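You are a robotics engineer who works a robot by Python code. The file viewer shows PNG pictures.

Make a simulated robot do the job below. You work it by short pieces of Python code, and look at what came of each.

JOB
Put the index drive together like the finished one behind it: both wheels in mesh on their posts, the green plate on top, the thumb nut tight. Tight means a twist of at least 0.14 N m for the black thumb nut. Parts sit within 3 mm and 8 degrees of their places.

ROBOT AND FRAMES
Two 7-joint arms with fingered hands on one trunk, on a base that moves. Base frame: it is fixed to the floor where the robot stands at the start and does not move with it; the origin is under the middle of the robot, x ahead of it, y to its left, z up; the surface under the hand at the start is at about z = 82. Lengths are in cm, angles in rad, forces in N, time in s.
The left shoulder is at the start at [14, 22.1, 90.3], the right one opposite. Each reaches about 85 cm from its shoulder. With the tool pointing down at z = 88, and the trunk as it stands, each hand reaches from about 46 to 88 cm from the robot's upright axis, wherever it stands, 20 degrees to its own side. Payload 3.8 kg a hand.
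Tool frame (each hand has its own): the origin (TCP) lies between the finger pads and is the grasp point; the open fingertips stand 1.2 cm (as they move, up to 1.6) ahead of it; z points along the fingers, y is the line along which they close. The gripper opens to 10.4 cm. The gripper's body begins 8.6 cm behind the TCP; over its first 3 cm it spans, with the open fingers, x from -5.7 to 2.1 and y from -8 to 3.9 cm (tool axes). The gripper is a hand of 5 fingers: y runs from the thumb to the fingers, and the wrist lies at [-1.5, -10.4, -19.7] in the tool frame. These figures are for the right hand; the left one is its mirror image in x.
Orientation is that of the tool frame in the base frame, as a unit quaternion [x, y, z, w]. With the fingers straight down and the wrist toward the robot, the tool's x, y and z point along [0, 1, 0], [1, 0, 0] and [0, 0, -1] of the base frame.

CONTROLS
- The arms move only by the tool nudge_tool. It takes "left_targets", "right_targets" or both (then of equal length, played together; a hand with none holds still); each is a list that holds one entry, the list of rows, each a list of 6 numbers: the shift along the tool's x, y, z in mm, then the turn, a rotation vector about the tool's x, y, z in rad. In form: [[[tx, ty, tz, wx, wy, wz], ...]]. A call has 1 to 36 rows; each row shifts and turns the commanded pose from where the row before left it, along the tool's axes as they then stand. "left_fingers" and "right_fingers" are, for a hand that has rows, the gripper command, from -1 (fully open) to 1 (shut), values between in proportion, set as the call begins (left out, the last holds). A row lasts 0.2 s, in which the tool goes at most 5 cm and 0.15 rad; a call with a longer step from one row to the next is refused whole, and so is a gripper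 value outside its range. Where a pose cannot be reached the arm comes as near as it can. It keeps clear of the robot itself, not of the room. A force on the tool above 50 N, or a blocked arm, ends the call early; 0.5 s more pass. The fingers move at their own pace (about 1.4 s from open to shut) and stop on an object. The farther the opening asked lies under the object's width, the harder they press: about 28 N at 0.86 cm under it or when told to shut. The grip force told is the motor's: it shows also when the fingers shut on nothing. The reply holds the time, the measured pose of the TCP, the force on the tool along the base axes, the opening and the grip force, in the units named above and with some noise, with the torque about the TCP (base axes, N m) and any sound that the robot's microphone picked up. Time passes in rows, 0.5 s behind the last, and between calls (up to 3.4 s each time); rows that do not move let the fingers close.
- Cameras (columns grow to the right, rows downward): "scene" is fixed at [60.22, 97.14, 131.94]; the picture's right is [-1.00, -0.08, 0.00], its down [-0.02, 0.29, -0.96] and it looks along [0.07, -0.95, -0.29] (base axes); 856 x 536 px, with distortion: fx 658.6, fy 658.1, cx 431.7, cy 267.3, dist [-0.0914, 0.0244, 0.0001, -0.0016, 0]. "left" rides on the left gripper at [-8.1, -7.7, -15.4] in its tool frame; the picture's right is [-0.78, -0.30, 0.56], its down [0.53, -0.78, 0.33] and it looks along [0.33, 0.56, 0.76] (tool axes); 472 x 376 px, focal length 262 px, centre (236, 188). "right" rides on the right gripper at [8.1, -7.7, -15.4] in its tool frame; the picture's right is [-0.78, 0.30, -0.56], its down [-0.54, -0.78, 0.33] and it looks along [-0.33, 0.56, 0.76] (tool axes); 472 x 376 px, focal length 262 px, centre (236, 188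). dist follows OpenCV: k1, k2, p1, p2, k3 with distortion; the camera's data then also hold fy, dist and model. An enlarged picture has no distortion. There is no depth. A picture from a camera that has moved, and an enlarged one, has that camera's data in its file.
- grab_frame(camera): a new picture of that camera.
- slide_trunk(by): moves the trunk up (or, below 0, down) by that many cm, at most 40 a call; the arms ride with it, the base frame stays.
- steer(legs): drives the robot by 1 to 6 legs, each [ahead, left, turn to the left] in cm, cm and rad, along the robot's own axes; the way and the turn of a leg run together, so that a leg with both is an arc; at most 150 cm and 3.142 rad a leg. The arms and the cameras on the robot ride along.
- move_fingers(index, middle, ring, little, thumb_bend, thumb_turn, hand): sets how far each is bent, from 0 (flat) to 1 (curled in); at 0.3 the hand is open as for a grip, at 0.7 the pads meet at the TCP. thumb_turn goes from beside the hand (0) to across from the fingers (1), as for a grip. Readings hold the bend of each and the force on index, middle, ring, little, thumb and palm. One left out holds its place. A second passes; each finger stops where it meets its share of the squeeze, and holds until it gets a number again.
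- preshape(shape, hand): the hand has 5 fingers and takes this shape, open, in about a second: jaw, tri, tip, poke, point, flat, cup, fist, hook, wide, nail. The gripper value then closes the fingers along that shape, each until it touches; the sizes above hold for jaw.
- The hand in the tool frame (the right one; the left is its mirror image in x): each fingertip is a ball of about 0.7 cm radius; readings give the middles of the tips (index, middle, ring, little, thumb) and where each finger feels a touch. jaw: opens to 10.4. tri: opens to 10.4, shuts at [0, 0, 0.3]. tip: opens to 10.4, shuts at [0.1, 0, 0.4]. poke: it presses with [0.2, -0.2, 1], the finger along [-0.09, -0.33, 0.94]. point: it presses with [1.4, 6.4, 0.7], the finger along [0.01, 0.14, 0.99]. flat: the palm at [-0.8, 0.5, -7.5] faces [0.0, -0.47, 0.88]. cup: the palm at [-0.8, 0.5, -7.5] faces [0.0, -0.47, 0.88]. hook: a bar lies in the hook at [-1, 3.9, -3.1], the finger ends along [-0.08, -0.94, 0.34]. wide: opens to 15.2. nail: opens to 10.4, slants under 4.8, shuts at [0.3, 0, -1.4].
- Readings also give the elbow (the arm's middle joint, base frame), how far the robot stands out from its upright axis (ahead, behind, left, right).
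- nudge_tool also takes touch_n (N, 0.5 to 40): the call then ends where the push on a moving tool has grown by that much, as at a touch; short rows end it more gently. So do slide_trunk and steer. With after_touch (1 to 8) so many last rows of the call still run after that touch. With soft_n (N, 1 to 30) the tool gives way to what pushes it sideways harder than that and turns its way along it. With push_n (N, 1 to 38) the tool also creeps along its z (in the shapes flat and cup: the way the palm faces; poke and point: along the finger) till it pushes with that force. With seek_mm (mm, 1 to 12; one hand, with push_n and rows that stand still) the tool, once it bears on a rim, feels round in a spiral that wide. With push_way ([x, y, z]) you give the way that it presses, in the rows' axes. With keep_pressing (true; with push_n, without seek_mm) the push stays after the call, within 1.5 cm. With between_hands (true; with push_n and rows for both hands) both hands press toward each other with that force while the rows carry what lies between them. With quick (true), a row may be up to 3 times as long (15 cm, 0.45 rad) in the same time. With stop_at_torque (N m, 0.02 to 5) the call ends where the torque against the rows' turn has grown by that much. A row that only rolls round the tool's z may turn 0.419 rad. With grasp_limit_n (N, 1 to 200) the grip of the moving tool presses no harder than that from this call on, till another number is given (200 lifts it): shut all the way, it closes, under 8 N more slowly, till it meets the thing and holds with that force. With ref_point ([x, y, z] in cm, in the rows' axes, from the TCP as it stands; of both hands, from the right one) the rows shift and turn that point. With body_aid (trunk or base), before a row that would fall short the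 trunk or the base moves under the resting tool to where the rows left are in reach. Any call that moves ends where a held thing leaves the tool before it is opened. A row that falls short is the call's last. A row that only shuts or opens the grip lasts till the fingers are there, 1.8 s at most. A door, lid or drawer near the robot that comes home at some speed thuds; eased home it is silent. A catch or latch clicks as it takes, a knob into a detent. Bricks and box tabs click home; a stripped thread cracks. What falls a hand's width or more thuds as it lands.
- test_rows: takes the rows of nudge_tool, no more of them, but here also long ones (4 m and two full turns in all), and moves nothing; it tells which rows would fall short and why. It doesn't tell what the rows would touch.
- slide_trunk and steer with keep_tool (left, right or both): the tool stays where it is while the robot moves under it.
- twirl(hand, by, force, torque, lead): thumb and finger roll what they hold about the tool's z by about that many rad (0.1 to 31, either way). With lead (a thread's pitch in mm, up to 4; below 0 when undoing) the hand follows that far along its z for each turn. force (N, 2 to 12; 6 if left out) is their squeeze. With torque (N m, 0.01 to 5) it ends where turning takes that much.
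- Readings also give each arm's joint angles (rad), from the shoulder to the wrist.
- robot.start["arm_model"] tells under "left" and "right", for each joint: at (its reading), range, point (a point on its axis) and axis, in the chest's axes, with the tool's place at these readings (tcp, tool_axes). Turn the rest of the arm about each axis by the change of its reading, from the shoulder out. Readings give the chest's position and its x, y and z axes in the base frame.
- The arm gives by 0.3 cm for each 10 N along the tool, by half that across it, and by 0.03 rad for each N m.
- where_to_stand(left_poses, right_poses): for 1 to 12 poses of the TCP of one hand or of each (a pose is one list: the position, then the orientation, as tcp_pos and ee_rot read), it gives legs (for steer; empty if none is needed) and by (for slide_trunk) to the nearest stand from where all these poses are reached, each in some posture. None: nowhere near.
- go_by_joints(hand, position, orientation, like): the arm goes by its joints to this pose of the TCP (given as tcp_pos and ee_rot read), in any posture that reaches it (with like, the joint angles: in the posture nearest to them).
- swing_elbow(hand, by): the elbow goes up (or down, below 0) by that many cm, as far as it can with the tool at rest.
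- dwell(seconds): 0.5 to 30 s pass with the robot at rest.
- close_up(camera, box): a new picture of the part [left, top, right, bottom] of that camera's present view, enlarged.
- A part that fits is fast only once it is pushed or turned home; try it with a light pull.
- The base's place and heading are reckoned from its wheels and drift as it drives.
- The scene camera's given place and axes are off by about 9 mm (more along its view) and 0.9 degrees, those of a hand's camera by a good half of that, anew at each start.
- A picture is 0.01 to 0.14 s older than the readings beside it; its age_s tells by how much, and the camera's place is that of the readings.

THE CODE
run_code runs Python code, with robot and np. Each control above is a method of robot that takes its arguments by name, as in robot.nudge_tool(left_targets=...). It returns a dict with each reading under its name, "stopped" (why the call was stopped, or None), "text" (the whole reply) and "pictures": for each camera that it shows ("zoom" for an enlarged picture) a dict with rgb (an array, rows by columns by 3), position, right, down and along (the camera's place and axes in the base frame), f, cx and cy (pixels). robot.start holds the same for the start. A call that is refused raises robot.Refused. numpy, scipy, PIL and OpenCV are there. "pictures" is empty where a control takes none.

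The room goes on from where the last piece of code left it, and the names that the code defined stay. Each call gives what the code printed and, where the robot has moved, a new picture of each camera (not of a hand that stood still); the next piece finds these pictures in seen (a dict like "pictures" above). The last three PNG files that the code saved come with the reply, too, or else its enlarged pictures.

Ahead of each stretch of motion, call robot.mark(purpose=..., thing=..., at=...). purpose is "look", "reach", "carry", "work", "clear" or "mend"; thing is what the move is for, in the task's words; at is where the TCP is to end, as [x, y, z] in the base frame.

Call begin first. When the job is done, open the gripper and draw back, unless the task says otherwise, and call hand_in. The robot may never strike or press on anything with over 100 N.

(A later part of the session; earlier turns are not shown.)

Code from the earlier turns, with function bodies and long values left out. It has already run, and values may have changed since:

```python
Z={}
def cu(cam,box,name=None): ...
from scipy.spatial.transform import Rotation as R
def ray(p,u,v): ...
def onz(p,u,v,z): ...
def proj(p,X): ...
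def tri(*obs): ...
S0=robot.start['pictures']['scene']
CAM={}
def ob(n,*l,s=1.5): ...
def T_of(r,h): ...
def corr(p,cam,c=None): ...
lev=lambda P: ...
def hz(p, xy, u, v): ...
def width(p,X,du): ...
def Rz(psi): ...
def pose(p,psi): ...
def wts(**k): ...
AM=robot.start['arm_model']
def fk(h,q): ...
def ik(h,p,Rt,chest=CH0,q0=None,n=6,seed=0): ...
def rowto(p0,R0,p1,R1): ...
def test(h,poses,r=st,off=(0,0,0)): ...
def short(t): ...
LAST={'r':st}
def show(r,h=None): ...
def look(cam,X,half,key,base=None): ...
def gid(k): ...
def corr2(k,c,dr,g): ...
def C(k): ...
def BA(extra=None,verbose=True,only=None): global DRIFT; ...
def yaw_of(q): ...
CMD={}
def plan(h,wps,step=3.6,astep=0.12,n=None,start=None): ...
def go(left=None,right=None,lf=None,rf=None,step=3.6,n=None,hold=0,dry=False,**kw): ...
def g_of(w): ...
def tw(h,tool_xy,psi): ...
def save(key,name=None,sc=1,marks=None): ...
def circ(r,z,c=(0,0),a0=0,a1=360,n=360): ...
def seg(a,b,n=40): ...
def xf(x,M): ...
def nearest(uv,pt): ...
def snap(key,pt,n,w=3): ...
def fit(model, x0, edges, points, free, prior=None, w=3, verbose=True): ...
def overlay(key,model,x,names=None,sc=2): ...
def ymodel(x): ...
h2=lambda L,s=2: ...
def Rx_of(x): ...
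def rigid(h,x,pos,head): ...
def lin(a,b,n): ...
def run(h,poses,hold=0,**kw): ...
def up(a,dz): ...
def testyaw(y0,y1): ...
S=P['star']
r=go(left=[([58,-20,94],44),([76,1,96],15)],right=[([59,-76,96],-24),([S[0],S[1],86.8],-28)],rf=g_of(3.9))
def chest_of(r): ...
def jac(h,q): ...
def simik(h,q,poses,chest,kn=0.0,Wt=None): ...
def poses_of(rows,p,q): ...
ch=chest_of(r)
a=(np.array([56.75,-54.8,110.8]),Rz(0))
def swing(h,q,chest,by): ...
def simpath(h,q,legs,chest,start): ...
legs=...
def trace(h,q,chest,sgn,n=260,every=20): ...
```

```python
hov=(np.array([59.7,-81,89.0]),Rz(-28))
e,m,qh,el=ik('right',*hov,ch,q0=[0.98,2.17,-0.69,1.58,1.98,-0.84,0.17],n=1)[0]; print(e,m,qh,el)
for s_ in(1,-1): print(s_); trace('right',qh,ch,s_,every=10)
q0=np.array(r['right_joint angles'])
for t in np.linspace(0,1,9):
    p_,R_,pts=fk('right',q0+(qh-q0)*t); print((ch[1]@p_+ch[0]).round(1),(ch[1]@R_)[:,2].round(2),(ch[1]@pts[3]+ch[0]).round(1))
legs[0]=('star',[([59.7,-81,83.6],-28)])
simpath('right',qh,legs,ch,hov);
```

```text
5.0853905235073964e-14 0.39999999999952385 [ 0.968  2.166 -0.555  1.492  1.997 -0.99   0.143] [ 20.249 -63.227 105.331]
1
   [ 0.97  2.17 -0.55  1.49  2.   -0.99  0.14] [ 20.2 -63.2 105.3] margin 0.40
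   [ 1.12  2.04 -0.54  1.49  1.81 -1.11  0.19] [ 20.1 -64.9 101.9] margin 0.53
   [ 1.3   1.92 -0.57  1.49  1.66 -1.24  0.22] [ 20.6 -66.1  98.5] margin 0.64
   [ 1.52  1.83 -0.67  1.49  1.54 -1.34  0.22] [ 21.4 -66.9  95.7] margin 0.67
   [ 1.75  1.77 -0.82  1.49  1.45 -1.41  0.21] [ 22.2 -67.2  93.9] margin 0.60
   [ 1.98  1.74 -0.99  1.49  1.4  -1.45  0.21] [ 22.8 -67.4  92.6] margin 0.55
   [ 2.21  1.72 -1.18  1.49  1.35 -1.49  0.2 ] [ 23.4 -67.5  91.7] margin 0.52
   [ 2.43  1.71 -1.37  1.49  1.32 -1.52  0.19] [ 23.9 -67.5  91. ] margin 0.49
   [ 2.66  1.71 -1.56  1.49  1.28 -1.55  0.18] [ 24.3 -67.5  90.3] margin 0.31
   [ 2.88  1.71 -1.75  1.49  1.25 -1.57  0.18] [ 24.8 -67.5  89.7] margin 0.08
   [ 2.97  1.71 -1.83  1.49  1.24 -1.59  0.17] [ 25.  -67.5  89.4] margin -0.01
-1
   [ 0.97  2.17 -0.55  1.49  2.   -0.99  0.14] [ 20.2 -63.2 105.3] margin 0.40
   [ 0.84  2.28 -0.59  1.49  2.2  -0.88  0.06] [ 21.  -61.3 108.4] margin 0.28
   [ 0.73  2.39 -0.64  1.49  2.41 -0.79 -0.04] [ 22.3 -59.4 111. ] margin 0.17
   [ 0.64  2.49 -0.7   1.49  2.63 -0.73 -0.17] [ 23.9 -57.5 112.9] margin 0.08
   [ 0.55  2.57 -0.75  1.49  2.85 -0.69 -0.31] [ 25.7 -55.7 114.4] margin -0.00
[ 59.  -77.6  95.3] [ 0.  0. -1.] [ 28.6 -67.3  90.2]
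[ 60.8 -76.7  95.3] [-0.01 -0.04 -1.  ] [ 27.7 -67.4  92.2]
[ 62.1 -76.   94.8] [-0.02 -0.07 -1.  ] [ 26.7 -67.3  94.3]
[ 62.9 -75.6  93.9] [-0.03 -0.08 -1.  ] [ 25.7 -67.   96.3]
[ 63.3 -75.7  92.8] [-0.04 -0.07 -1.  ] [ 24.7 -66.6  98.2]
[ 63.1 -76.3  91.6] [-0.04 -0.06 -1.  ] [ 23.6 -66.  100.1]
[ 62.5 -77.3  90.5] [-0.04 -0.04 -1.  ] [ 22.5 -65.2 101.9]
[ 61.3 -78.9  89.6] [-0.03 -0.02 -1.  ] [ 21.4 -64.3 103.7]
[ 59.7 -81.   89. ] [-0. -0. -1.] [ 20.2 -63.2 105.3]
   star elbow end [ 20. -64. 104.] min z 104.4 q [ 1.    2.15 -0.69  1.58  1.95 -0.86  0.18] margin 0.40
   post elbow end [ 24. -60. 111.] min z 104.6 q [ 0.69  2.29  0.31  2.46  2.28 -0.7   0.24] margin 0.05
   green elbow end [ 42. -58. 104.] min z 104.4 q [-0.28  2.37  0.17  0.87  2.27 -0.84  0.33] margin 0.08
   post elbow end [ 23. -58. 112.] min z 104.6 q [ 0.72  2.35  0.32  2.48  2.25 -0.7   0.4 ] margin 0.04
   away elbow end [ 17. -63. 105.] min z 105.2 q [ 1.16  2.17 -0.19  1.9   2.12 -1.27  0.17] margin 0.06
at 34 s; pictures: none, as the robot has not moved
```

```python
sc0=corr(S0,'scene'); print('sign',onz(sc0,617,248,82),onz(sc0,769,255,82))
def smodel(x):
    L1,w,L2,w2,tp,a,zt=x[6:13]; M={'hole':[0,0,zt]}
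    for i,n in enumerate('ABCD'):
        Q=R.from_euler('z',90*i,degrees=True)
        for nm,pt in(('+w',[L1,w,tp]),('-w',[L1,-w,tp]),('+W',[L2,w2,tp]),('-W',[L2,-w2,tp]),('+Wb',[L2,w2,0]),('-Wb',[L2,-w2,0]),('+wb',[L1,w,0]),('-wb',[L1,-w,0]),('sq',[a,a,zt])): M[n+nm]=Q.apply(pt)
    return M
pr=dict(zip(['hole','Asq','Bsq','Csq','Dsq','A+W','A+w','A-w','A-W','B-W','B-w','B+w','B+W','C-W','C-w','C+w','C+W','D+W'],h2([(499,352),(468,264),(421,388),(531,442),(574,319),(503,74),(530,91),(571,112),(599,128),(208,178),(195,208),(171,261),(157,295),(286,651),(320,662),(368,684),(402,697),(718,432)])))
psn={'hole':(426,267),'Asq':(365,273),'Bsq':(452,282),'Csq':(487,260),'Dsq':(404,251),'A+W':(204,316),'A+w':(212,311),'A-w':(231,301),'A-W':(238,296),'B-W':(293,383),'B-w':(317,385),'B+w':(353,392),'B+W':(377,395),'C-W':(615,372),'C-w':(623,366),'C+w':(641,355),'C+W':(647,350),'D-W':(551,287),'D-w':(527,285),'B-Wb':(293,416),'B-wb':(317,419),'B+wb':(353,425),'B+Wb':(377,428),'A+Wb':(204,349),'C+Wb':(647,384)}
for n in('hole','Asq','Csq','A+W','B+W','C+W','A-W','B-W'): ob('star' if n=='hole' else 'st'+n,('r11_star',*pr[n]),*([('s11_star',*psn[n])]))
P=BA(lev,only=['p1','p2','star','green','nut','stA+W','stB+W','stC+W'])
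xs=fit(smodel,[59.7,-81,81.85,0,0,np.radians(-28),4.3,.33,4.2,.75,.6,.8,2.0],[],[('r11_star',n,uv) for n,uv in pr.items()]+[('s11_star',n,uv) for n,uv in psn.items()],list(range(13)))
print('hole d',width(C('s11_star'),P['star'],451-402))
```

```text
sign [ 18.702 -85.167  82.   ] [-23.572 -81.649  82.   ]
scene [ 0.287 -0.172 -0.203] [-0.367  0.677 -0.068] sd [0.24  0.168 0.305] [0.07  0.104 0.08 ]
left [-0.189  0.108 -0.564] [ 0.23   0.063 -0.273] sd [0.092 0.083 0.101] [0.155 0.156 0.125]
right [-0.024  0.195 -0.983] [-0.101  0.503  0.206] sd [0.096 0.096 0.114] [0.155 0.154 0.12 ]
drift [-0.036 -0.062  0.   ]
left [ 43.87  -3.35 121.99] [ 0.002 -0.007 -0.019] [-0.049  0.034 -0.007]
left [ 44.85 -19.49 105.69] [ 0.076  0.074 -0.016] [ 0.06  -0.043  0.058]
left [ 55.38 -19.55 121.77] [0.006 0.003 0.045] [ 0.008 -0.08  -0.004]
left [ 56.37 -34.9  101.4 ] [ 0.042 -0.012  0.006] [-0.004 -0.037 -0.035]
left [ 56.41 -34.89 105.66] [ 0.022 -0.026 -0.002] [-0.013 -0.023 -0.008]
left [ 70.48 -11.72 100.35] [-0.026  0.024  0.008] [0.02  0.016 0.017]
left [ 70.51 -11.74 100.32] [-0.039 -0.002 -0.006] [-0.004  0.029  0.017]
left [ 78.21 -16.64 103.66] [-0.021 -0.026 -0.018] [-0.036  0.015  0.018]
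right [ 37.77 -30.8  126.14] [ 0.013  0.001 -0.011] [-0.004 -0.007 -0.006]
right [ 49.26 -46.87 126.12] [-0.005  0.001  0.017] [ 0.001 -0.033 -0.044]
right [ 55.71 -67.02 110.72] [-0.025 -0.015  0.005] [-0.026  0.031 -0.003]
green [ 81.254 -76.52   83.036] [0.135 0.15  0.15 ]
nut [85.267  6.247 83.284] [0.102 0.139 0.124]
p1 [ 55.356 -23.679  86.268] [0.07  0.081 0.114]
p2 [ 54.619 -29.648  87.14 ] [0.065 0.07  0.11 ]
stA+W [ 63.936 -81.786  82.55 ] [0.125 0.158 0.155]
stB+W [ 60.647 -76.811  82.507] [0.114 0.134 0.148]
stC+W [ 55.689 -80.083  82.555] [0.117 0.151 0.154]
star [ 59.804 -80.927  83.842] [0.118 0.149 0.152]
res ('l_th', 'l_thumb', 247, 240, 10) [ -9.746 -21.274]
pos [ 59.802 -80.934  81.898] rot deg [ -0.132   0.072 -22.917] dims [4.13  0.364 4.135 0.83  0.642 0.861 1.932] 
 sd [0.005 0.01  0.011 0.002 0.002 0.002 0.01  0.008 0.008 0.007 0.012 0.007 0.016] rms 0.86 max 2.8
hole d 0.9102860856504413
at 34 s; pictures: none, as the robot has not moved
```

```python
ps=-22.9; hov=(np.array([59.80,-80.93,87.5]),Rz(ps))
e,m,qh,el=ik('right',*hov,ch,q0=qh,n=1)[0]; print(qh,el)
robot.mark(purpose='mend',thing='star wheel',at=[59.8,-80.93,87.5])
r=show(robot.go_by_joints(hand='right',position=[float(a) for a in hov[0]],orientation=[float(a) for a in hov[1].as_quat()],like=[float(a) for a in qh]),'right')
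CMD['right']=hov
print(r['right_joint angles'],r['right_elbow'],r['right_fingertips'],[l for l in r['text'].split('\n') if ':' not in l])
look('right',S+[0,0,-1],5,'r12_star'); save('r12_star',sc=2); overlay('r12_star',smodel,xs)
```

```text
[ 0.996  2.138 -0.596  1.489  2.038 -0.967  0.024] [ 20.181 -63.688 104.476]
stopped: None t 35.9
right [ 59.86 -80.95  87.5 ] yaw -23.10 zaxis [ 0.007  0.004 -1.   ] F [1.3, 0.9, -0.6] M [0.01, 0.03, -0.02] open 3.85 grip 0.1
[1.002, 2.136, -0.6, 1.492, 2.035, -0.963, 0.028] [20.24, -63.88, 104.6] [[0.02, 2.69, 0.4], [-0.8, -0.28, -4.66], [-2.52, -0.64, -5.47], [-3.69, -0.83, -6.08], [-0.07, -2.76, 0.4]] []
r12_star {'stA+W': (256.5, 45.3), 'stA-W': (302.0, 73.3), 'stAsq': (237.8, 132.2), 'stB+W': (79.5, 139.8), 'stB-W': (108.6, 83.4), 'stC+W': (196.8, 351.8), 'stCsq': (266.9, 222.3), 'star': (252.3, 176.7)}
at 36 s; pictures: scene, right, r12_star.png, r12_star_o.png
```

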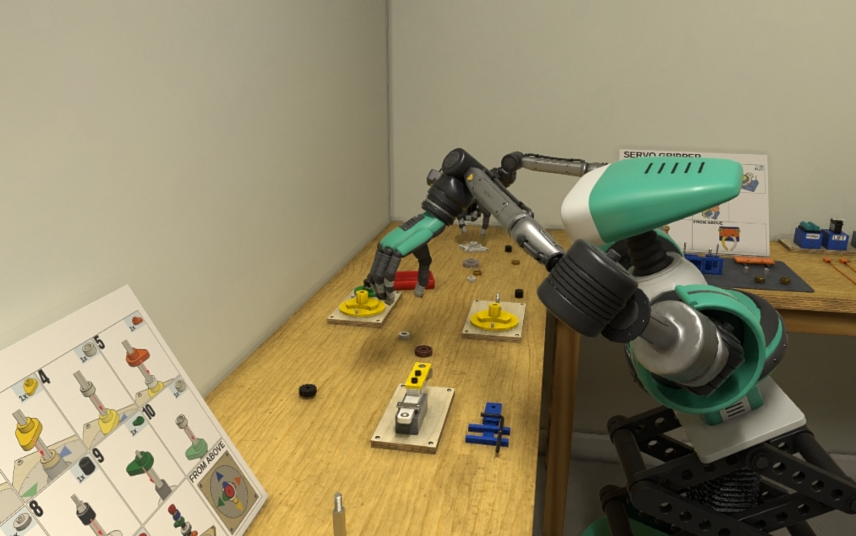

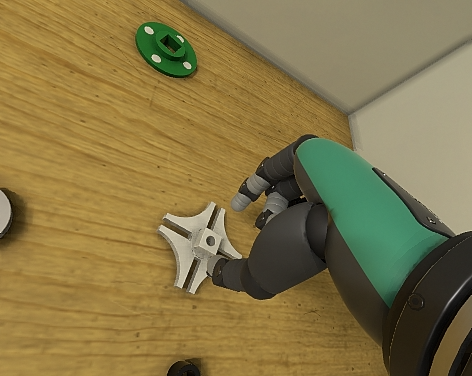

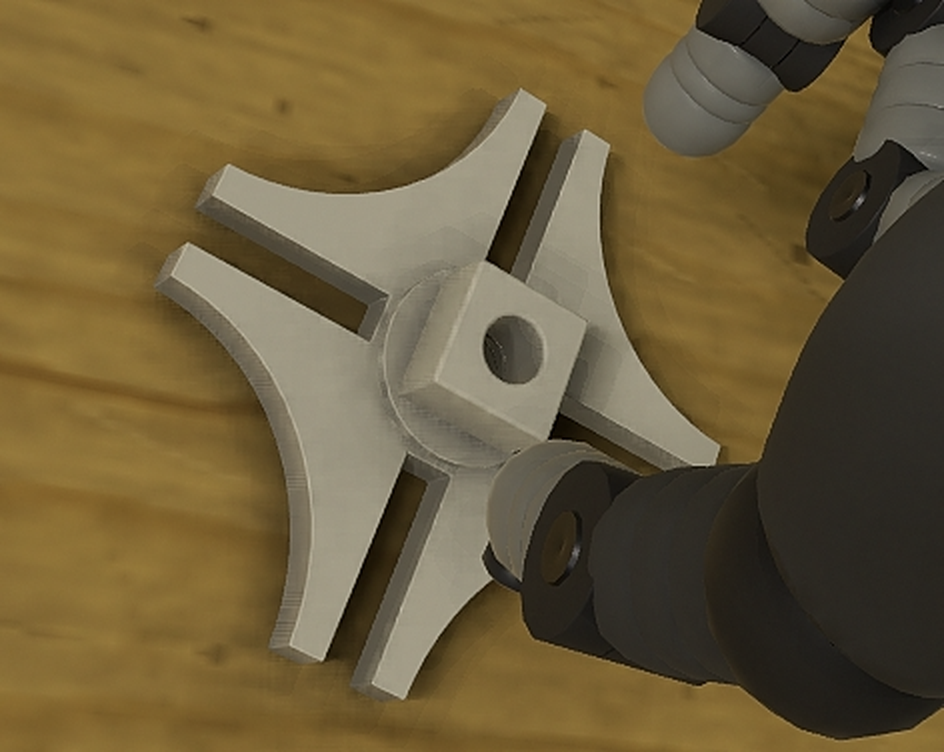

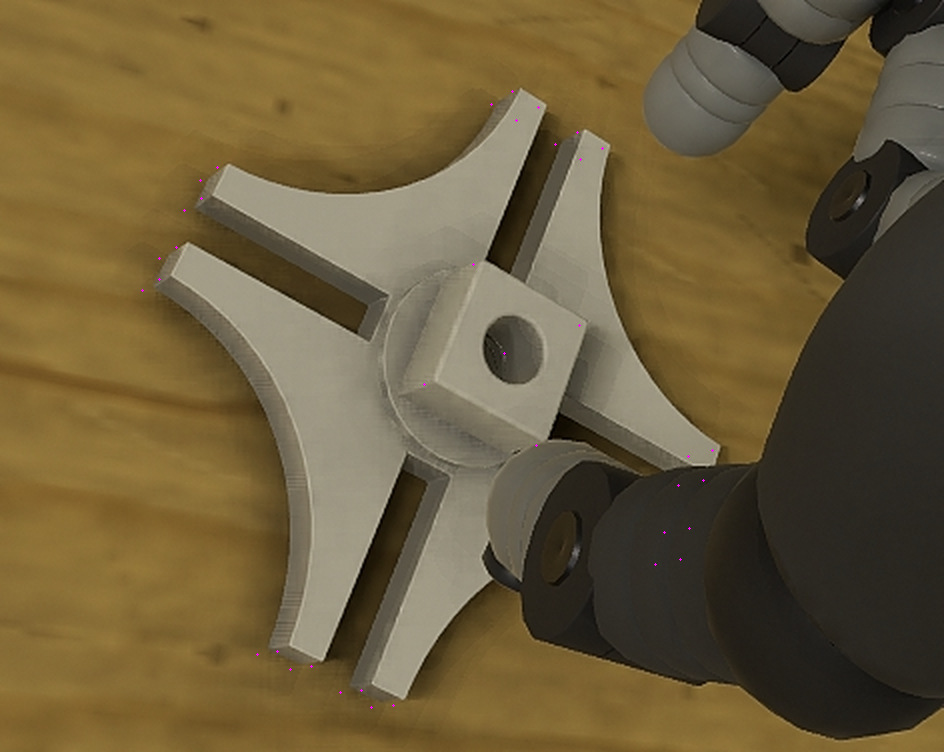

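```python
SD=list(xs[6:])
pr=dict(zip(['hole','Asq','Bsq','Dsq','A+W','A+w','A-w','A-W','B-W','B-w','B+w','B+W','C-W','C-w','C+w','C+W','D+W'],h2([(513,349),(484,261),(434,380),(587,321),(521,88),(546,105),(585,129),(610,145),(229,164),(214,195),(189,243),(171,276),(289,646),(324,657),(371,682),(406,695),(720,447)])))
xs2=fit(smodel,xs,[],[('r12_star',n,uv) for n,uv in pr.items()],list(range(6)))
xs3=fit(smodel,np.r_[xs[:3],0,0,xs[5:]],[],[('r12_star',n,uv) for n,uv in pr.items()],[0,1,2,5])
p,q=T_of(r,'right'); print('cam in tool',q.inv().apply(Z['r12_star']['position']-p), q.inv().apply(Z['r12_star']['along']),q.inv().apply(Z['r12_star']['right']))
print('tips predicted',proj(C('r12_star'),p+q.apply(np.array(r['right_fingertips'])[[0,4]]))*2+.5)
print('star in tool',q.inv().apply(xf(xs3,np.array([0,0,1.93]))-p))
```

```text
pos [ 59.901 -81.122  81.803] rot deg [ -0.256  -0.157 -22.844] dims [4.13  0.364 4.135 0.83  0.642 0.861 1.932] 
 sd [0.017 0.029 0.052 0.007 0.007 0.003] rms 0.52 max 1.3
pos [ 59.893 -81.106  81.826] rot deg [  0.     0.   -22.87] dims [4.13  0.364 4.135 0.83  0.642 0.861 1.932] 
 sd [0.013 0.023 0.046 0.002] rms 0.53 max 1.3
cam in tool [  8.083  -7.576 -15.26 ] [-0.337  0.556  0.76 ] [-0.773  0.297 -0.56 ]
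tips predicted [[709.174 105.161]
 [571.31  527.821]]
star in tool [-0.155  0.075  3.743]
at 36 s; pictures: none, as the robot has not moved
```

```python
MOUNT={'right':(np.array([8.1,-7.7,-15.4]),np.array([[-0.777,0.2957,-0.5565],[-0.5345,-0.7766,0.3335],[-0.3335,0.5563,0.761]]).T)}
MOUNT['left']=(MOUNT['right'][0]*[-1,1,1],np.array([[-0.777,-0.2957,0.5565],[0.5345,-0.7766,0.3335],[0.3335,0.5563,0.761]]).T)
def toolpose(key):
    z=Z[key]; t,M=MOUNT[CAM[key]]; q=R.from_matrix(np.stack([z['right'],z['down'],z['along']],1)@np.linalg.inv(M))
    return z['position']-q.apply(t),q
pt,qt=toolpose('r12_star'); print(pt,qt.as_matrix()[:,2],yaw_of(qt),'star in tool',qt.inv().apply(xf(xs3,np.array([0,0,1.93]))-pt))
print('tips predicted',proj(C('r12_star'),pt+qt.apply(np.array(r['right_fingertips'])[[0,4]]))*2+.5)
p,q=CMD['right']; a=(p+q.apply([-0.18,0.1,0]),q)
robot.mark(purpose='reach',thing='star wheel',at=list(map(float,a[0]-[0,0,3.75])))
r=run('right',[up(a,-1.2),up(a,-2.4),up(a,-3.1),up(a,-3.5),up(a,-3.75)],touch_n=4)
look('right',S+[0,0,-1],5,'r13_star'); look('scene',S,4,'s13_star')
```

```text
[ 59.93  -81.078  87.394] [ 0.003 -0.    -1.   ] -23.024182879842698 star in tool [-0.045 -0.035  3.638]
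tips predicted [[712.188 103.936]
 [577.021 522.551]]
err [0.018 0.105 0.25 ]
stopped: None t 38.0
right [ 59.84 -81.03  84.  ] yaw -23.10 zaxis [ 0.003  0.002 -1.   ] F [-0.9, -0.8, 1.5] M [0.0, 0.06, 0.02] open 3.8 grip 0.2
r13_star {'stA+W': (250.0, 48.7), 'stA-W': (293.5, 77.5), 'stAsq': (238.5, 131.4), 'stB+W': (81.5, 136.9), 'stB-W': (109.0, 81.5), 'stC+W': (200.4, 352.0), 'stCsq': (269.2, 221.7), 'star': (253.7, 175.9)}
s13_star {'stA+W': (196.1, 315.9), 'stA-W': (231.0, 296.2), 'stAsq': (357.1, 272.9), 'stB+W': (369.2, 394.9), 'stB-W': (285.3, 383.0), 'stC+W': (639.3, 350.0), 'stCsq': (479.7, 260.1), 'star': (418.5, 266.1)}
at 38 s; pictures: scene, right, 158_zoom.png, 160_zoom.png
```

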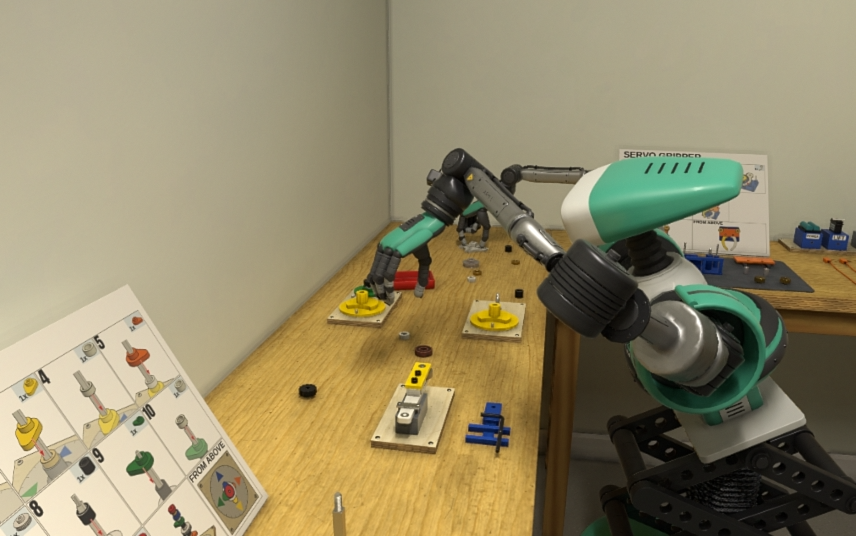

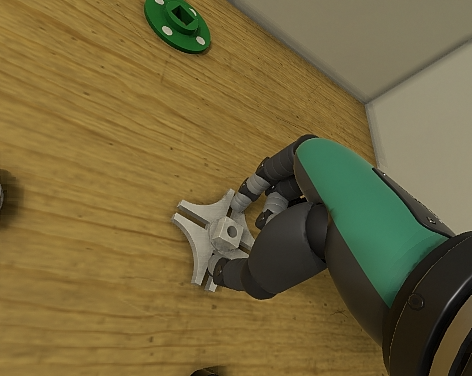

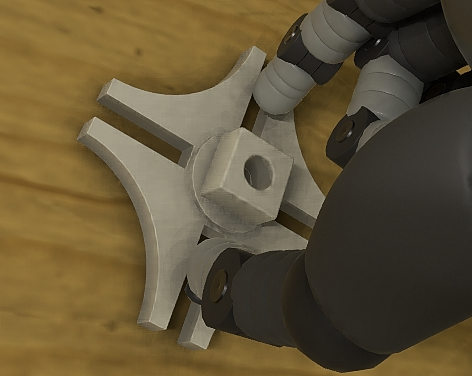

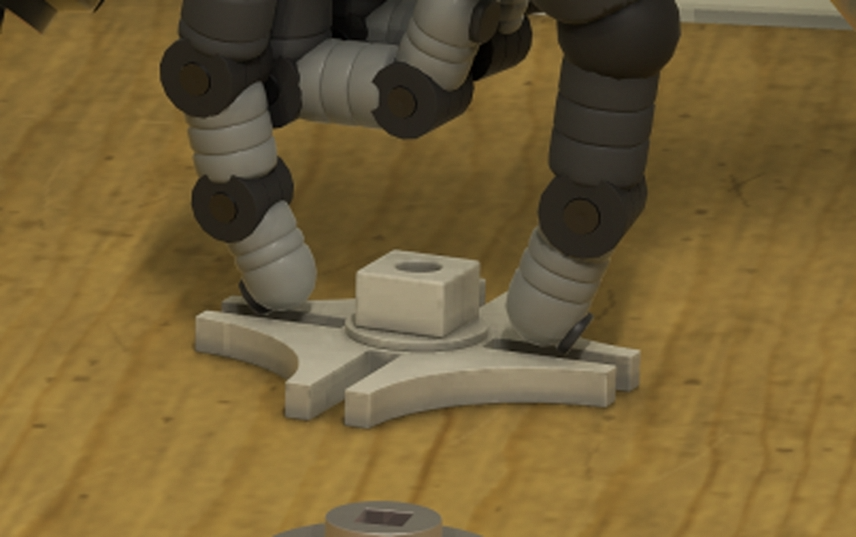

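```python
print([l for l in r['text'].split('\n') if l.startswith('right')])
pt,qt=toolpose('r13_star'); print(pt,qt.as_matrix()[:,2])
pr=dict(zip(['hole','Asq','Bsq','Csq','Dsq','A+W','A+w','B-W','B-w','B+w','B+W','C-W','C-w','C+w','C+W'],[(258,172),(241,127),(220,187),(276,219),(294,158),(254,45),(267,54),(115,78),(106,94),(95,117),(86,134),(149,322),(167,329),(190,342),(207,349)]))
xs4=fit(smodel,np.r_[xs[:3],0,0,xs[5:]],[],[('r13_star',n,uv) for n,uv in pr.items()],[0,1,2,5])
print('star top in tool',qt.inv().apply(xf(xs4,np.array([0,0,1.93]))-pt))
for n,a_,b_ in(('index',(276,91),(281,274)),('thumb',(215,271),(545,306))):
    X,e=tri((C('r13_star'),*a_),(C('s13_star'),*b_)); print(n,X,e,qt.inv().apply(X-pt))
print(tri((C('r13_star'),258,172),(C('s13_star'),418.5,266)))
```

```text
['right_tcp_pos: [59.84, -81.03, 84.0]', 'right_ee_rot: [0.834, 0.551, 0.002, 0.0]', 'right_contact_force: [-0.9, -0.8, 1.5]', 'right_moment: [0.0, 0.06, 0.02]', 'right_opening: 3.8', 'right_gripper_force: 0.2', 'right_shape: tip', 'right_bend: [0.54, 0.93, 0.95, 0.96, 0.55, 1.0]', 'right_finger forces: [0.0, 0.1, 0.0, 0.1, 2.5, 0.0]', 'right_fingertips: [[0.02, 2.69, 0.4], [-0.8, -0.28, -4.66], [-2.52, -0.64, -5.47], [-3.69, -0.83, -6.08], [0.05, -2.73, 0.35]]', 'right_touch: [-, -, -, -, [0.35, -3.09, 1.14]]', 'right_joint angles: [1.031, 2.117, -0.693, 1.539, 2.005, -0.883, 0.042]', 'right_elbow: [19.42, -63.85, 103.23]', "right joints allow a turn about the tool's z of: [2.618, -0.873]"]
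[ 59.916 -81.172  83.969] [ 0.    -0.001 -1.   ]
pos [ 59.878 -81.008  82.031] rot deg [  0.      0.    -22.621] dims [4.13  0.364 4.135 0.83  0.642 0.861 1.932] 
 sd [0.013 0.024 0.042 0.003] rms 0.72 max 1.5
star top in tool [ 0.136 -0.099  0.008]
index [ 62.399 -82.086  83.333] [0.03, 0.03] [0.127 2.642 0.637]
thumb [ 57.47  -80.027  83.378] [0.02, 0.02] [ 0.101 -2.699  0.589]
(array([ 59.86 , -81.052,  83.83 ]), [0.06, 0.06])
at 38 s; pictures: none, as the robot has not moved
```

```python
a=up(CMD['right'],0.12)
r=run('right',[a]*6,right_fingers=1,grasp_limit_n=9)
print(r['right_fingertips'],r['right_finger forces'],r.get('right_touch'))
look('right',S+[0,0,-1],5,'r14_star'); look('scene',S,4,'s14_star')
```

```text
err [0.058 0.095 0.13 ]
stopped: None t 39.7
right [ 59.88 -81.04  84.  ] yaw -23.10 zaxis [ 0.003  0.002 -1.   ] F [0.6, -0.4, 1.5] M [0.0, -0.01, -0.01] open 1.57 grip 9.0
[[0.06, 0.95, 0.32], [-0.77, -0.29, -5.18], [-2.5, -0.63, -5.79], [-3.7, -0.67, -6.65], [0.04, -1.8, 0.3]] [8.2, 0.0, 0.1, 0.0, 9.4, 0.0] [[0.1, 0.59, 0.34], None, None, None, [0.07, -1.33, 0.34]]
r14_star {'stA+W': (251.4, 49.5), 'stA-W': (294.7, 78.0), 'stAsq': (239.8, 132.0), 'stB+W': (83.7, 137.5), 'stB-W': (111.0, 82.3), 'stC+W': (201.9, 351.5), 'stCsq': (270.4, 221.8), 'star': (255.0, 176.2)}
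s14_star {'stA+W': (196.1, 315.9), 'stA-W': (231.0, 296.2), 'stAsq': (357.1, 272.9), 'stB+W': (369.2, 394.9), 'stB-W': (285.3, 383.0), 'stC+W': (639.3, 350.0), 'stCsq': (479.7, 260.1), 'star': (418.5, 266.1)}
at 40 s; pictures: scene, right, 164_zoom.png, 166_zoom.png
```

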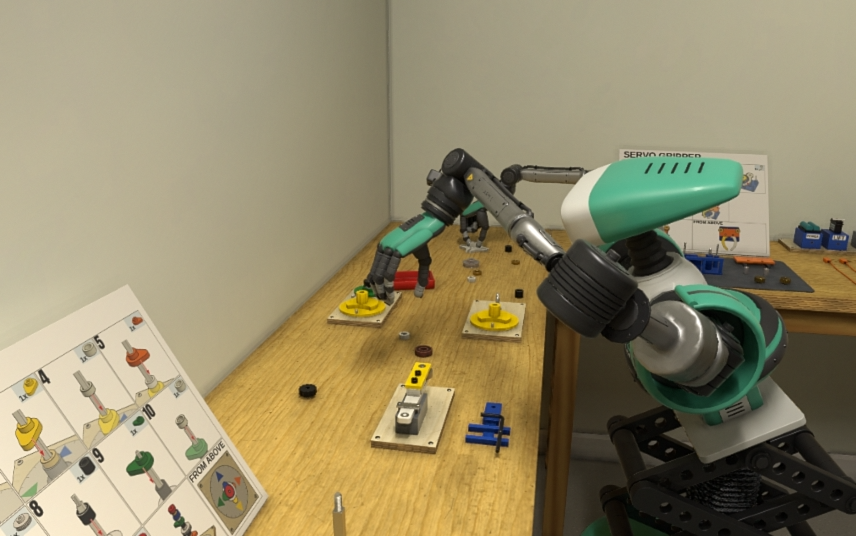

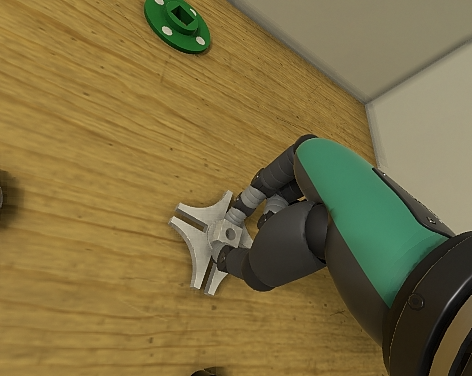

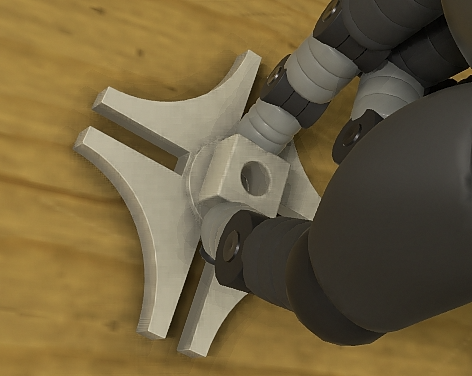

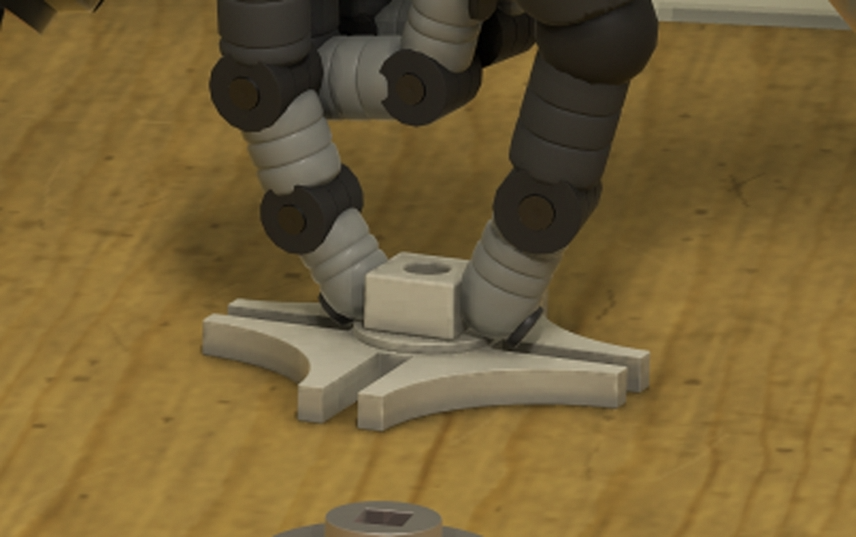

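```python
def elbows(h,wps,step=3.6):
    rr=LAST['r']; rows,end=plan(h,wps,step); o=simik(h,rr[h+'_joint angles'],poses_of(rows,*CMD[h]),chest_of(rr))
    zmin=min(e[2] for _,e in o); print(h,'elbow min z %.1f end'%zmin,o[-1][1].round(1),o[-1][0].round(2)); return zmin
psS=37.0; t=P['p2']-tw('right',(0.1,-0.33),psS); p,q=CMD['right']
w=[([p[0],p[1],86.5],-23),([58.5,-72,91.5],-14),([55.3,-38,92],28),([t[0],t[1],90.2],psS)]
if elbows('right',w)>97:
    robot.mark(purpose='carry',thing='star wheel',at=[float(t[0]),float(t[1]),86.0])
    r=go(right=w)
    print(r['right_fingertips'],r['right_finger forces'],r['right_elbow'],r['right_joint angles'])
    look('right',[54.6,-29.6,88],5.5,'r15_star'); look('scene',[54.8,-27,86.5],5,'s15')
    save('r15_star',sc=2); save('s15')
```

```text
right elbow min z 103.8 end [ 23.3 -59.3 111.2] [ 0.7   2.29  0.4   2.36  2.39 -0.82  0.21]
right err [-0.002  0.089 -0.15 ]
stopped: None t 44.0
right [ 54.94 -29.44  90.05] yaw 36.77 zaxis [-0.006  0.001 -1.   ] F [-0.1, -0.1, -0.1] M [0.0, 0.02, -0.02] open 1.41 grip 8.7
[[0.09, 1.05, 0.41], [-0.8, -0.16, -5.83], [-2.46, -0.34, -6.52], [-3.64, -0.42, -6.96], [0.13, -1.79, 0.31]] [7.8, 0.0, 0.0, 0.1, 7.3, 0.0] [23.75, -59.55, 110.8] [0.688, 2.276, 0.417, 2.354, 2.37, -0.845, 0.225]
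r15_star {'b+-': (325.0, 307.8), 'p1': (146.7, 22.0), 'p2': (223.9, 194.5), 'yelD': (154.6, 15.7)}
s15 {'b+-': (214.0, 266.6), 'b--': (694.3, 299.6), 'blk1': (663.4, 154.0), 'p1': (403.2, 337.1), 'p2': (435.6, 184.1), 'pinD': (378.5, 507.1), 'wr2': (155.4, 18.5), 'yelD': (403.4, 307.4)}
at 44 s; pictures: scene, right, r15_star.png, s15.png
```

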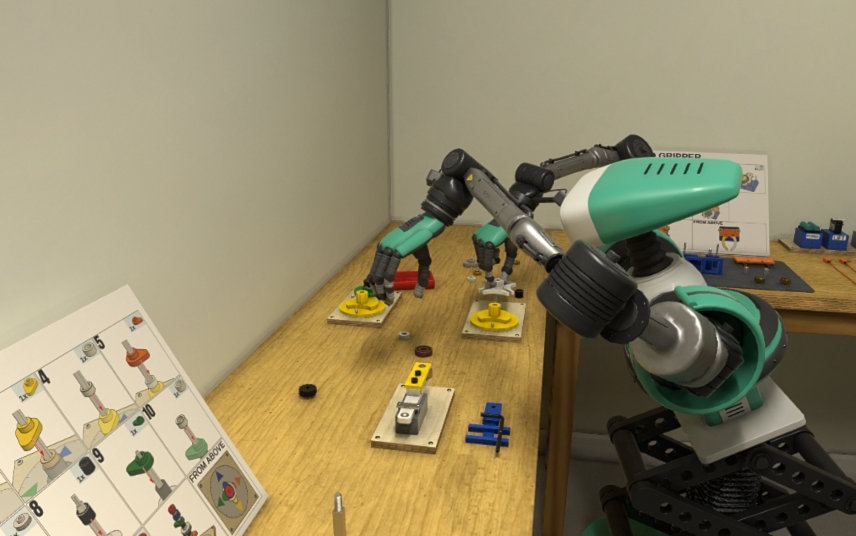

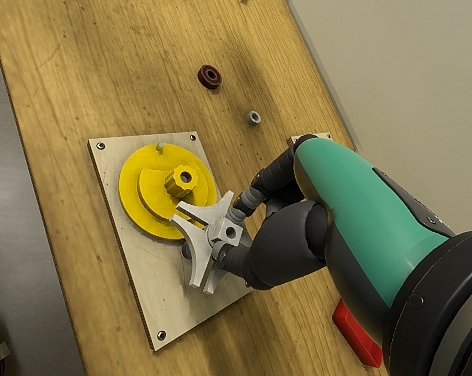

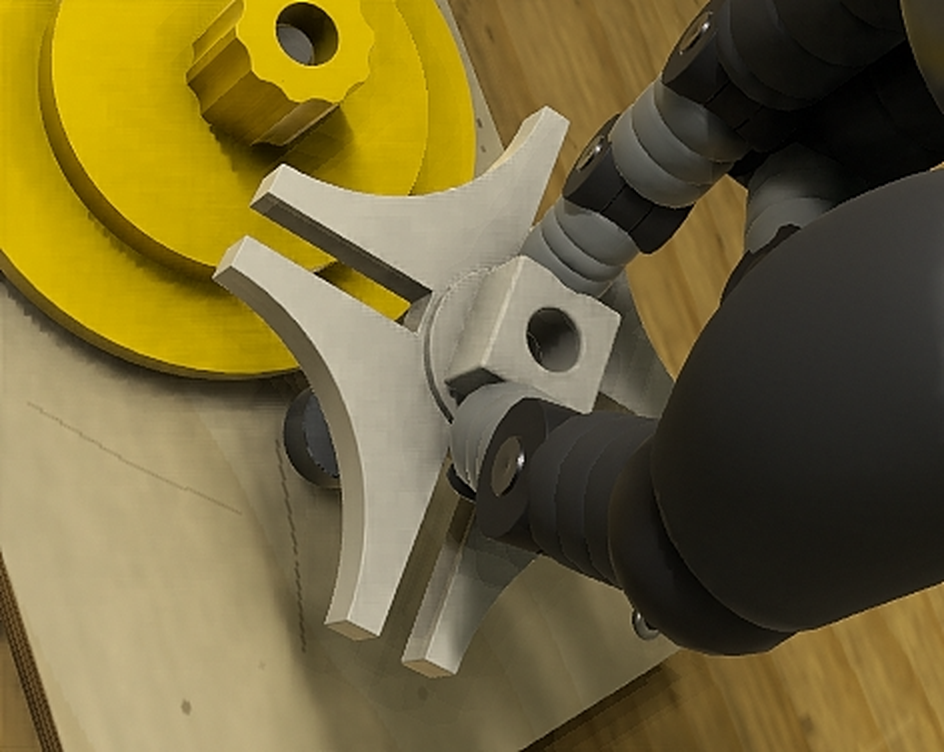

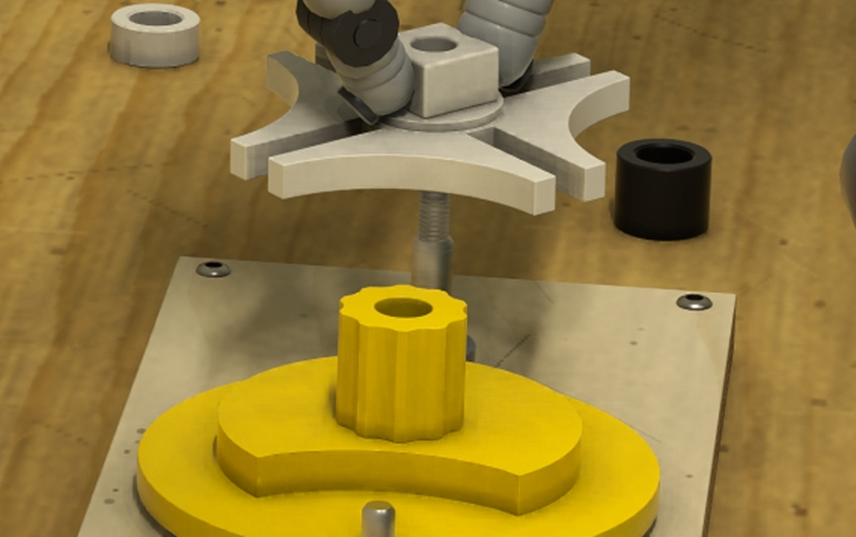

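```python
look('right',[56,-19.5,84],5.5,'r15_near'); look('right',[50,-33.5,83],3,'r15_far')
```

```text
r15_near {'b++': (344.0, 154.3), 'b-+': (38.5, 181.1), 'p1': (310.6, 292.7), 'pinD': (237.9, 178.1), 'yelD': (320.2, 285.1)}
r15_far {'b--': (219.9, 274.8)}
at 44 s; pictures: 176_zoom.png, 178_zoom.png
```

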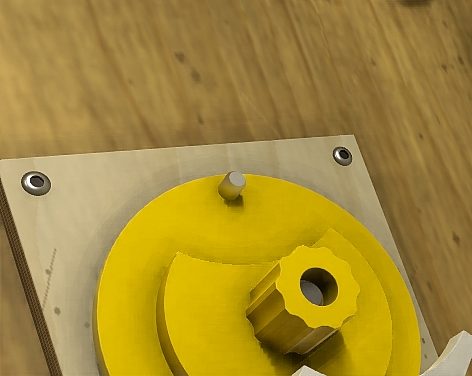

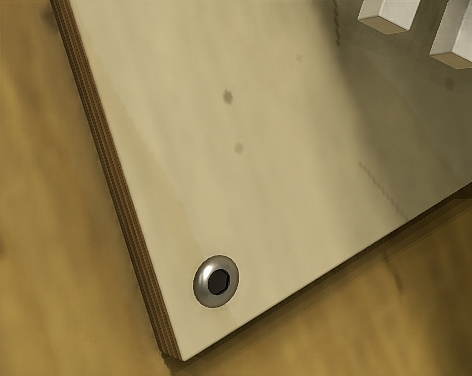

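```python
ob('b++',('r15_near',344,155));ob('b-+',('r15_near',37,182));ob('b--',('r15_far',219,280),('s15',694,299));ob('yelD',('r15_near',318,286),('s15',403.5,307.5));ob('pinD',('r15_near',237,179));ob('b+-',('s15',213,266))
pr=dict(zip(['A+W','A+w','B-W','B-w','B+w','B+W','C-W','C-w','C+w','C+W','Asq','Bsq','Dsq','hole','B-wb','B+Wb','C-Wb','C-wb','C+wb','C+Wb'],h2([(547,106),(570,122),(282,164),(269,192),(246,236),(232,266),(344,619),(378,632),(422,659),(455,671),(525,255),(484,367),(621,317),(554,339),(250,207),(213,277),(326,626),(360,640),(402,663),(435,677)])))
psn={'A-W':(231,140),'A-w':(246,147),'A+w':(269,158),'A+W':(283,165),'A-Wb':(232,172),'A-wb':(247,179),'A+wb':(269,191),'A+Wb':(284,198),'B-W':(534,183),'B-w':(555,177),'B+w':(585,168),'B+W':(605,163),'B-Wb':(534,215),'B-wb':(555,209),'B+wb':(585,201),'B+Wb':(604,196),'C-W':(629,76),'C-w':(614,70),'C+w':(590,59),'C+W':(575,53),'D+W':(267,55),'D+w':(285,50),'Asq':(424,65),'Bsq':(498,48),'Csq':(443,24),'hole':(434,44)}
for n in('hole','A+W','B-W','B+W','C-W','C+W'): ob('h15'+n,('r15_star',*pr[n]),('s15',*psn[n]))
P=BA(lev,only=['p1','p2','yelD','green','nut'])
x0=np.r_[54.6,-29.6,88,0,0,np.radians(38),SD]
x15=fit(smodel,x0,[],[('r15_star',n,uv) for n,uv in pr.items()]+[('s15',n,uv) for n,uv in psn.items()],list(range(6)))
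fit(smodel,x0,[],[('r15_star',n,uv) for n,uv in pr.items()],list(range(6)))
fit(smodel,x0,[],[('s15',n,uv) for n,uv in psn.items()],list(range(6)))
print('line',np.degrees(np.arctan2(*(P['yelD']-P['p2'])[1::-1])),np.linalg.norm((P['yelD']-P['p2'])[:2]), 'post in s15',proj(C('s15'),[*P['p2'][:2],86.5]))
```

```text
scene [ 0.344 -0.202 -0.245] [-0.38   0.652 -0.072] sd [0.221 0.159 0.283] [0.066 0.097 0.073]
left [-0.177  0.11  -0.572] [ 0.229  0.047 -0.298] sd [0.089 0.081 0.098] [0.154 0.151 0.119]
right [-0.024  0.208 -0.943] [-0.063  0.504  0.203] sd [0.081 0.087 0.103] [0.141 0.138 0.109]
drift [-0.058 -0.068  0.   ]
left [ 43.87  -3.35 121.99] [ 0.005 -0.007 -0.021] [-0.045  0.031 -0.005]
left [ 44.85 -19.49 105.69] [ 0.077  0.061 -0.015] [ 0.047 -0.045  0.059]
left [ 55.38 -19.55 121.77] [0.004 0.    0.045] [ 0.007 -0.075 -0.007]
left [ 56.37 -34.9  101.4 ] [ 0.039 -0.015  0.004] [-0.008 -0.035 -0.036]
left [ 56.41 -34.89 105.66] [ 0.017 -0.029 -0.003] [-0.017 -0.019 -0.006]
left [ 70.48 -11.72 100.35] [-0.027  0.023  0.007] [0.02  0.017 0.017]
left [ 70.51 -11.74 100.32] [-0.041 -0.002 -0.006] [-0.004  0.03   0.018]
left [ 78.21 -16.64 103.66] [-0.02  -0.026 -0.017] [-0.035  0.014  0.017]
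right [ 37.77 -30.8  126.14] [ 0.008  0.001 -0.004] [-0.005 -0.008 -0.003]
right [ 44.05 -27.68 105.62] [ 0.017  0.008 -0.015] [ 0.01  -0.01   0.005]
right [ 49.26 -46.87 126.12] [-0.014  0.002  0.025] [-0.002 -0.025 -0.049]
right [ 55.71 -67.02 110.72] [-0.023 -0.01   0.005] [-0.021  0.029 -0.001]
green [ 81.28  -76.521  83.023] [0.128 0.145 0.139]
nut [85.263  6.25  83.281] [0.099 0.134 0.114]
p1 [ 55.352 -23.695  86.261] [0.065 0.074 0.104]
p2 [ 54.617 -29.664  87.136] [0.061 0.061 0.101]
yelD [ 55.358 -23.696  86.835] [0.061 0.068 0.097]
res ('l_th', 'l_thumb', 247, 240, 10) [-10.75  -21.719]
pos [ 54.724 -29.552  88.075] rot deg [-1.75   1.08  36.326] dims [4.13  0.364 4.135 0.83  0.642 0.861 1.932] 
 sd [0.005 0.008 0.005 0.002 0.002 0.002] rms 0.81 max 2.3
pos [ 54.714 -29.554  88.147] rot deg [-1.703  0.522 36.282] dims [4.13  0.364 4.135 0.83  0.642 0.861 1.932] 
 sd [0.024 0.012 0.039 0.009 0.008 0.004] rms 0.75 max 2.0
pos [ 54.724 -29.469  88.102] rot deg [-1.761  1.059 36.351] dims [4.13  0.364 4.135 0.83  0.642 0.861 1.932] 
 sd [0.01  0.192 0.066 0.002 0.002 0.002] rms 0.68 max 1.6
line 82.91701087234587 6.013497722555508 post in s15 [434.341 215.32 ]
at 44 s; pictures: none, as the robot has not moved
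```

```python
A=rigid('right',x15,[54.617,-29.664,87.45],37.92)
r=run('right',lin(CMD['right'],A,2)+lin(A,up(A,-2.45),7),touch_n=3)
print(r['right_fingertips'],r['right_finger forces'])
look('right',[54.8,-28.5,85.5],5.8,'r16_star'); look('scene',[54.8,-28,85.5],4,'s16')
save('r16_star',sc=2); save('s16')
```

```text
err [-0.037  0.071  0.972]
stopped: stopped in row 8 (right hand): the force on the tool changed by as much as was asked; the commanded pose now lies on the row's line, as far along as the tool got t 46.1
right [ 54.76 -29.63  88.1 ] yaw 38.65 zaxis [ 0.02   0.033 -0.999] F [1.3, 0.2, -0.5] M [-0.02, -0.01, 0.0] open 1.37 grip 9.1
[[0.09, 1.05, 0.41], [-0.8, -0.16, -5.83], [-2.46, -0.34, -6.52], [-3.64, -0.42, -6.96], [0.03, -1.72, 0.28]] [7.8, 0.0, 0.0, 0.0, 7.9, 0.0]
r16_star {'b+-': (374.8, 343.6), 'h15A+W': (326.9, 66.0), 'h15B+W': (168.9, 135.3), 'h15B-W': (194.5, 85.6), 'h15C+W': (285.8, 352.4), 'h15C-W': (229.7, 321.5), 'h15hole': (336.6, 178.0), 'p1': (195.9, 35.8), 'p2': (276.9, 212.2), 'yelD': (204.4, 27.9)}
s16 {'b+-': (163.0, 231.9), 'b--': (773.3, 273.8), 'blk1': (734.2, 89.4), 'h15A+W': (251.0, 103.0), 'h15B+W': (659.7, 100.6), 'h15B-W': (569.9, 126.1), 'p1': (403.8, 321.8), 'p2': (444.9, 127.5), 'yelD': (404.7, 284.5)}
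at 46 s; pictures: scene, right, r16_star.png, s16.png
```

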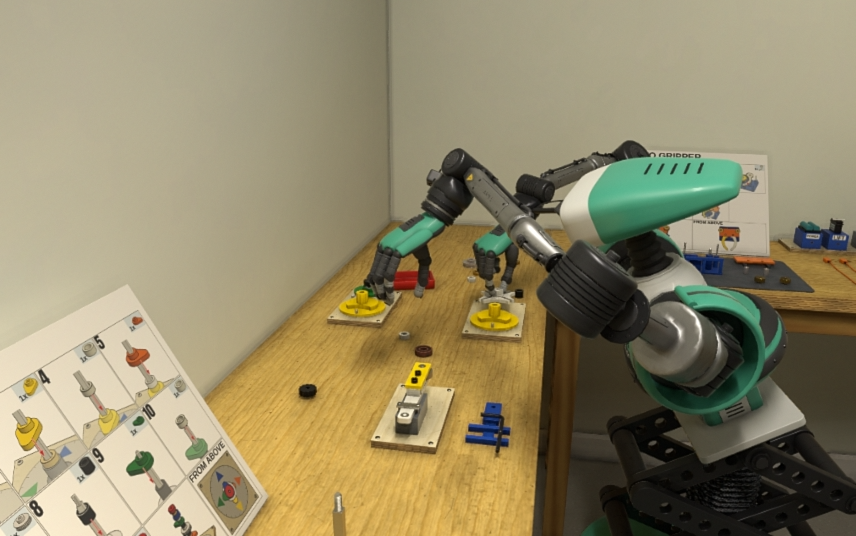

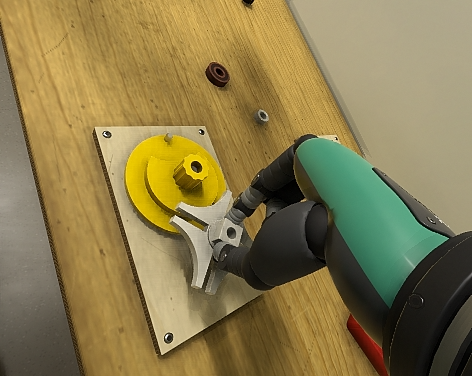

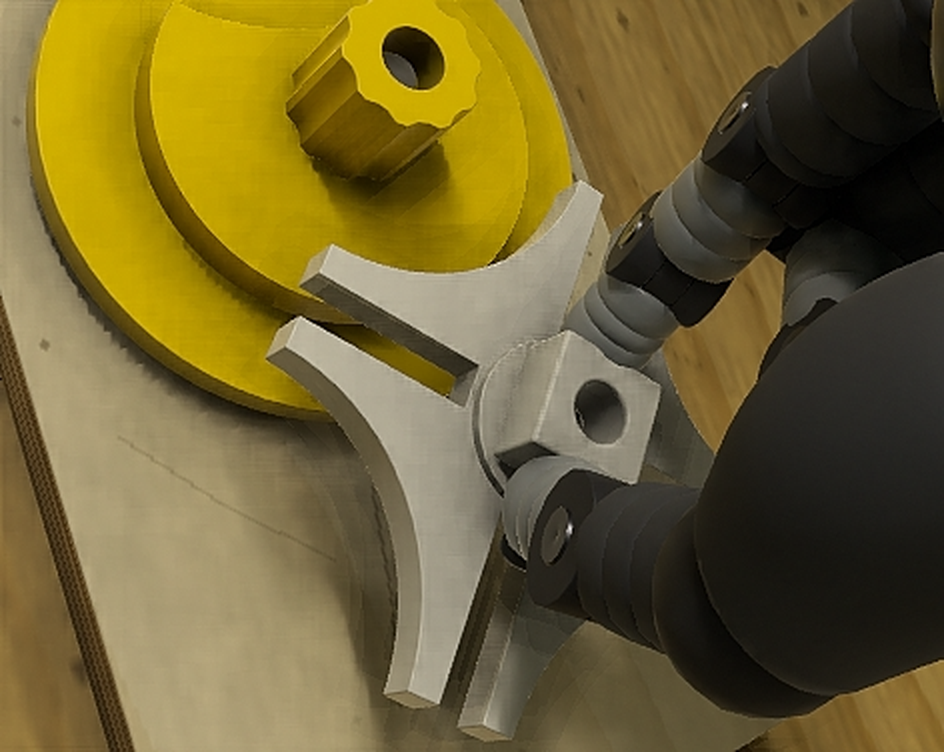

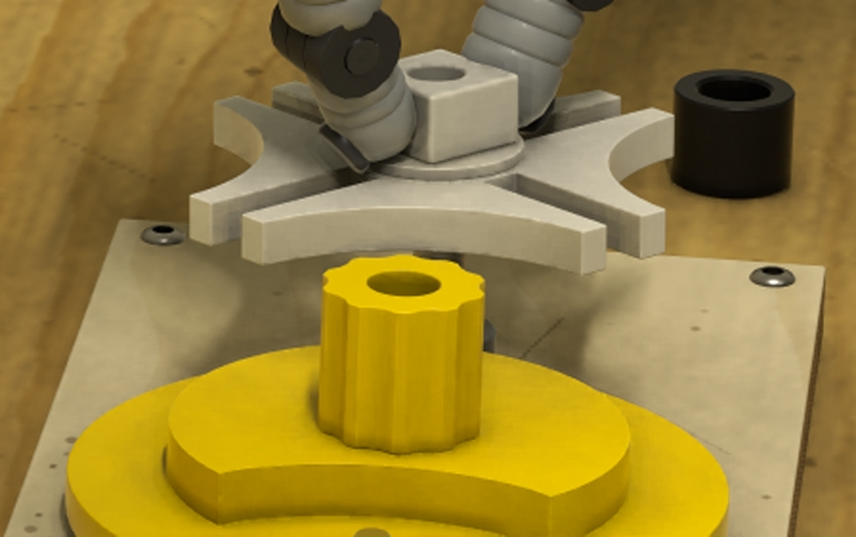

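```python
look('right',[56,-19.5,84],5.5,'r16_near'); look('right',[50,-33.5,83],3,'r16_far')
pr=dict(zip(['A+W','A+w','B-W','B-w','B+w','B+W','C-W','C-w','C+w','C+W','Asq','Bsq','Csq','Dsq','hole'],h2([(579,180),(603,196),(331,244),(319,272),(298,316),(285,346),(404,686),(441,701),(482,725),(516,736),(570,330),(534,442),(637,484),(661,387),(601,412)])))
psn={'A-W':(190,194),'A-w':(209,204),'A+w':(243,215),'A+W':(261,224),'A-Wb':(190,236),'A-wb':(210,246),'A+wb':(243,258),'A+Wb':(262,266),'B-W':(581,232),'B-w':(606,224),'B+w':(642,214),'B+W':(665,208),'B-Wb':(581,275),'B-wb':(606,266),'B+wb':(642,257),'B+Wb':(665,250),'C-W':(673,113),'C-w':(655,108),'C+w':(620,95),'C+W':(601,90),'D+W':(214,102),'D+w':(235,97),'D-w':(272,88),'D-W':(295,82),'Asq':(428,98),'Bsq':(517,74),'Csq':(445,49),'hole':(436,73)}
x16=fit(smodel,x0,[],[('r16_star',n,uv) for n,uv in pr.items()]+[('s16',n,uv) for n,uv in psn.items()],list(range(6)))
```

```text
r16_near {'b++': (342.1, 166.6), 'b-+': (39.0, 174.1), 'h15A+W': (470.5, 324.2), 'h15B-W': (312.3, 347.6), 'p1': (314.0, 288.1), 'pinD': (239.5, 178.3), 'yelD': (324.1, 278.7)}
r16_far {'b--': (222.3, 277.4)}
pos [ 54.737 -29.686  86.044] rot deg [ 1.965  1.69  40.32 ] dims [4.13  0.364 4.135 0.83  0.642 0.861 1.932] 
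 sd [0.004 0.009 0.005 0.002 0.002 0.001] rms 1.5 max 5.9
at 46 s; pictures: 186_zoom.png, 188_zoom.png
```

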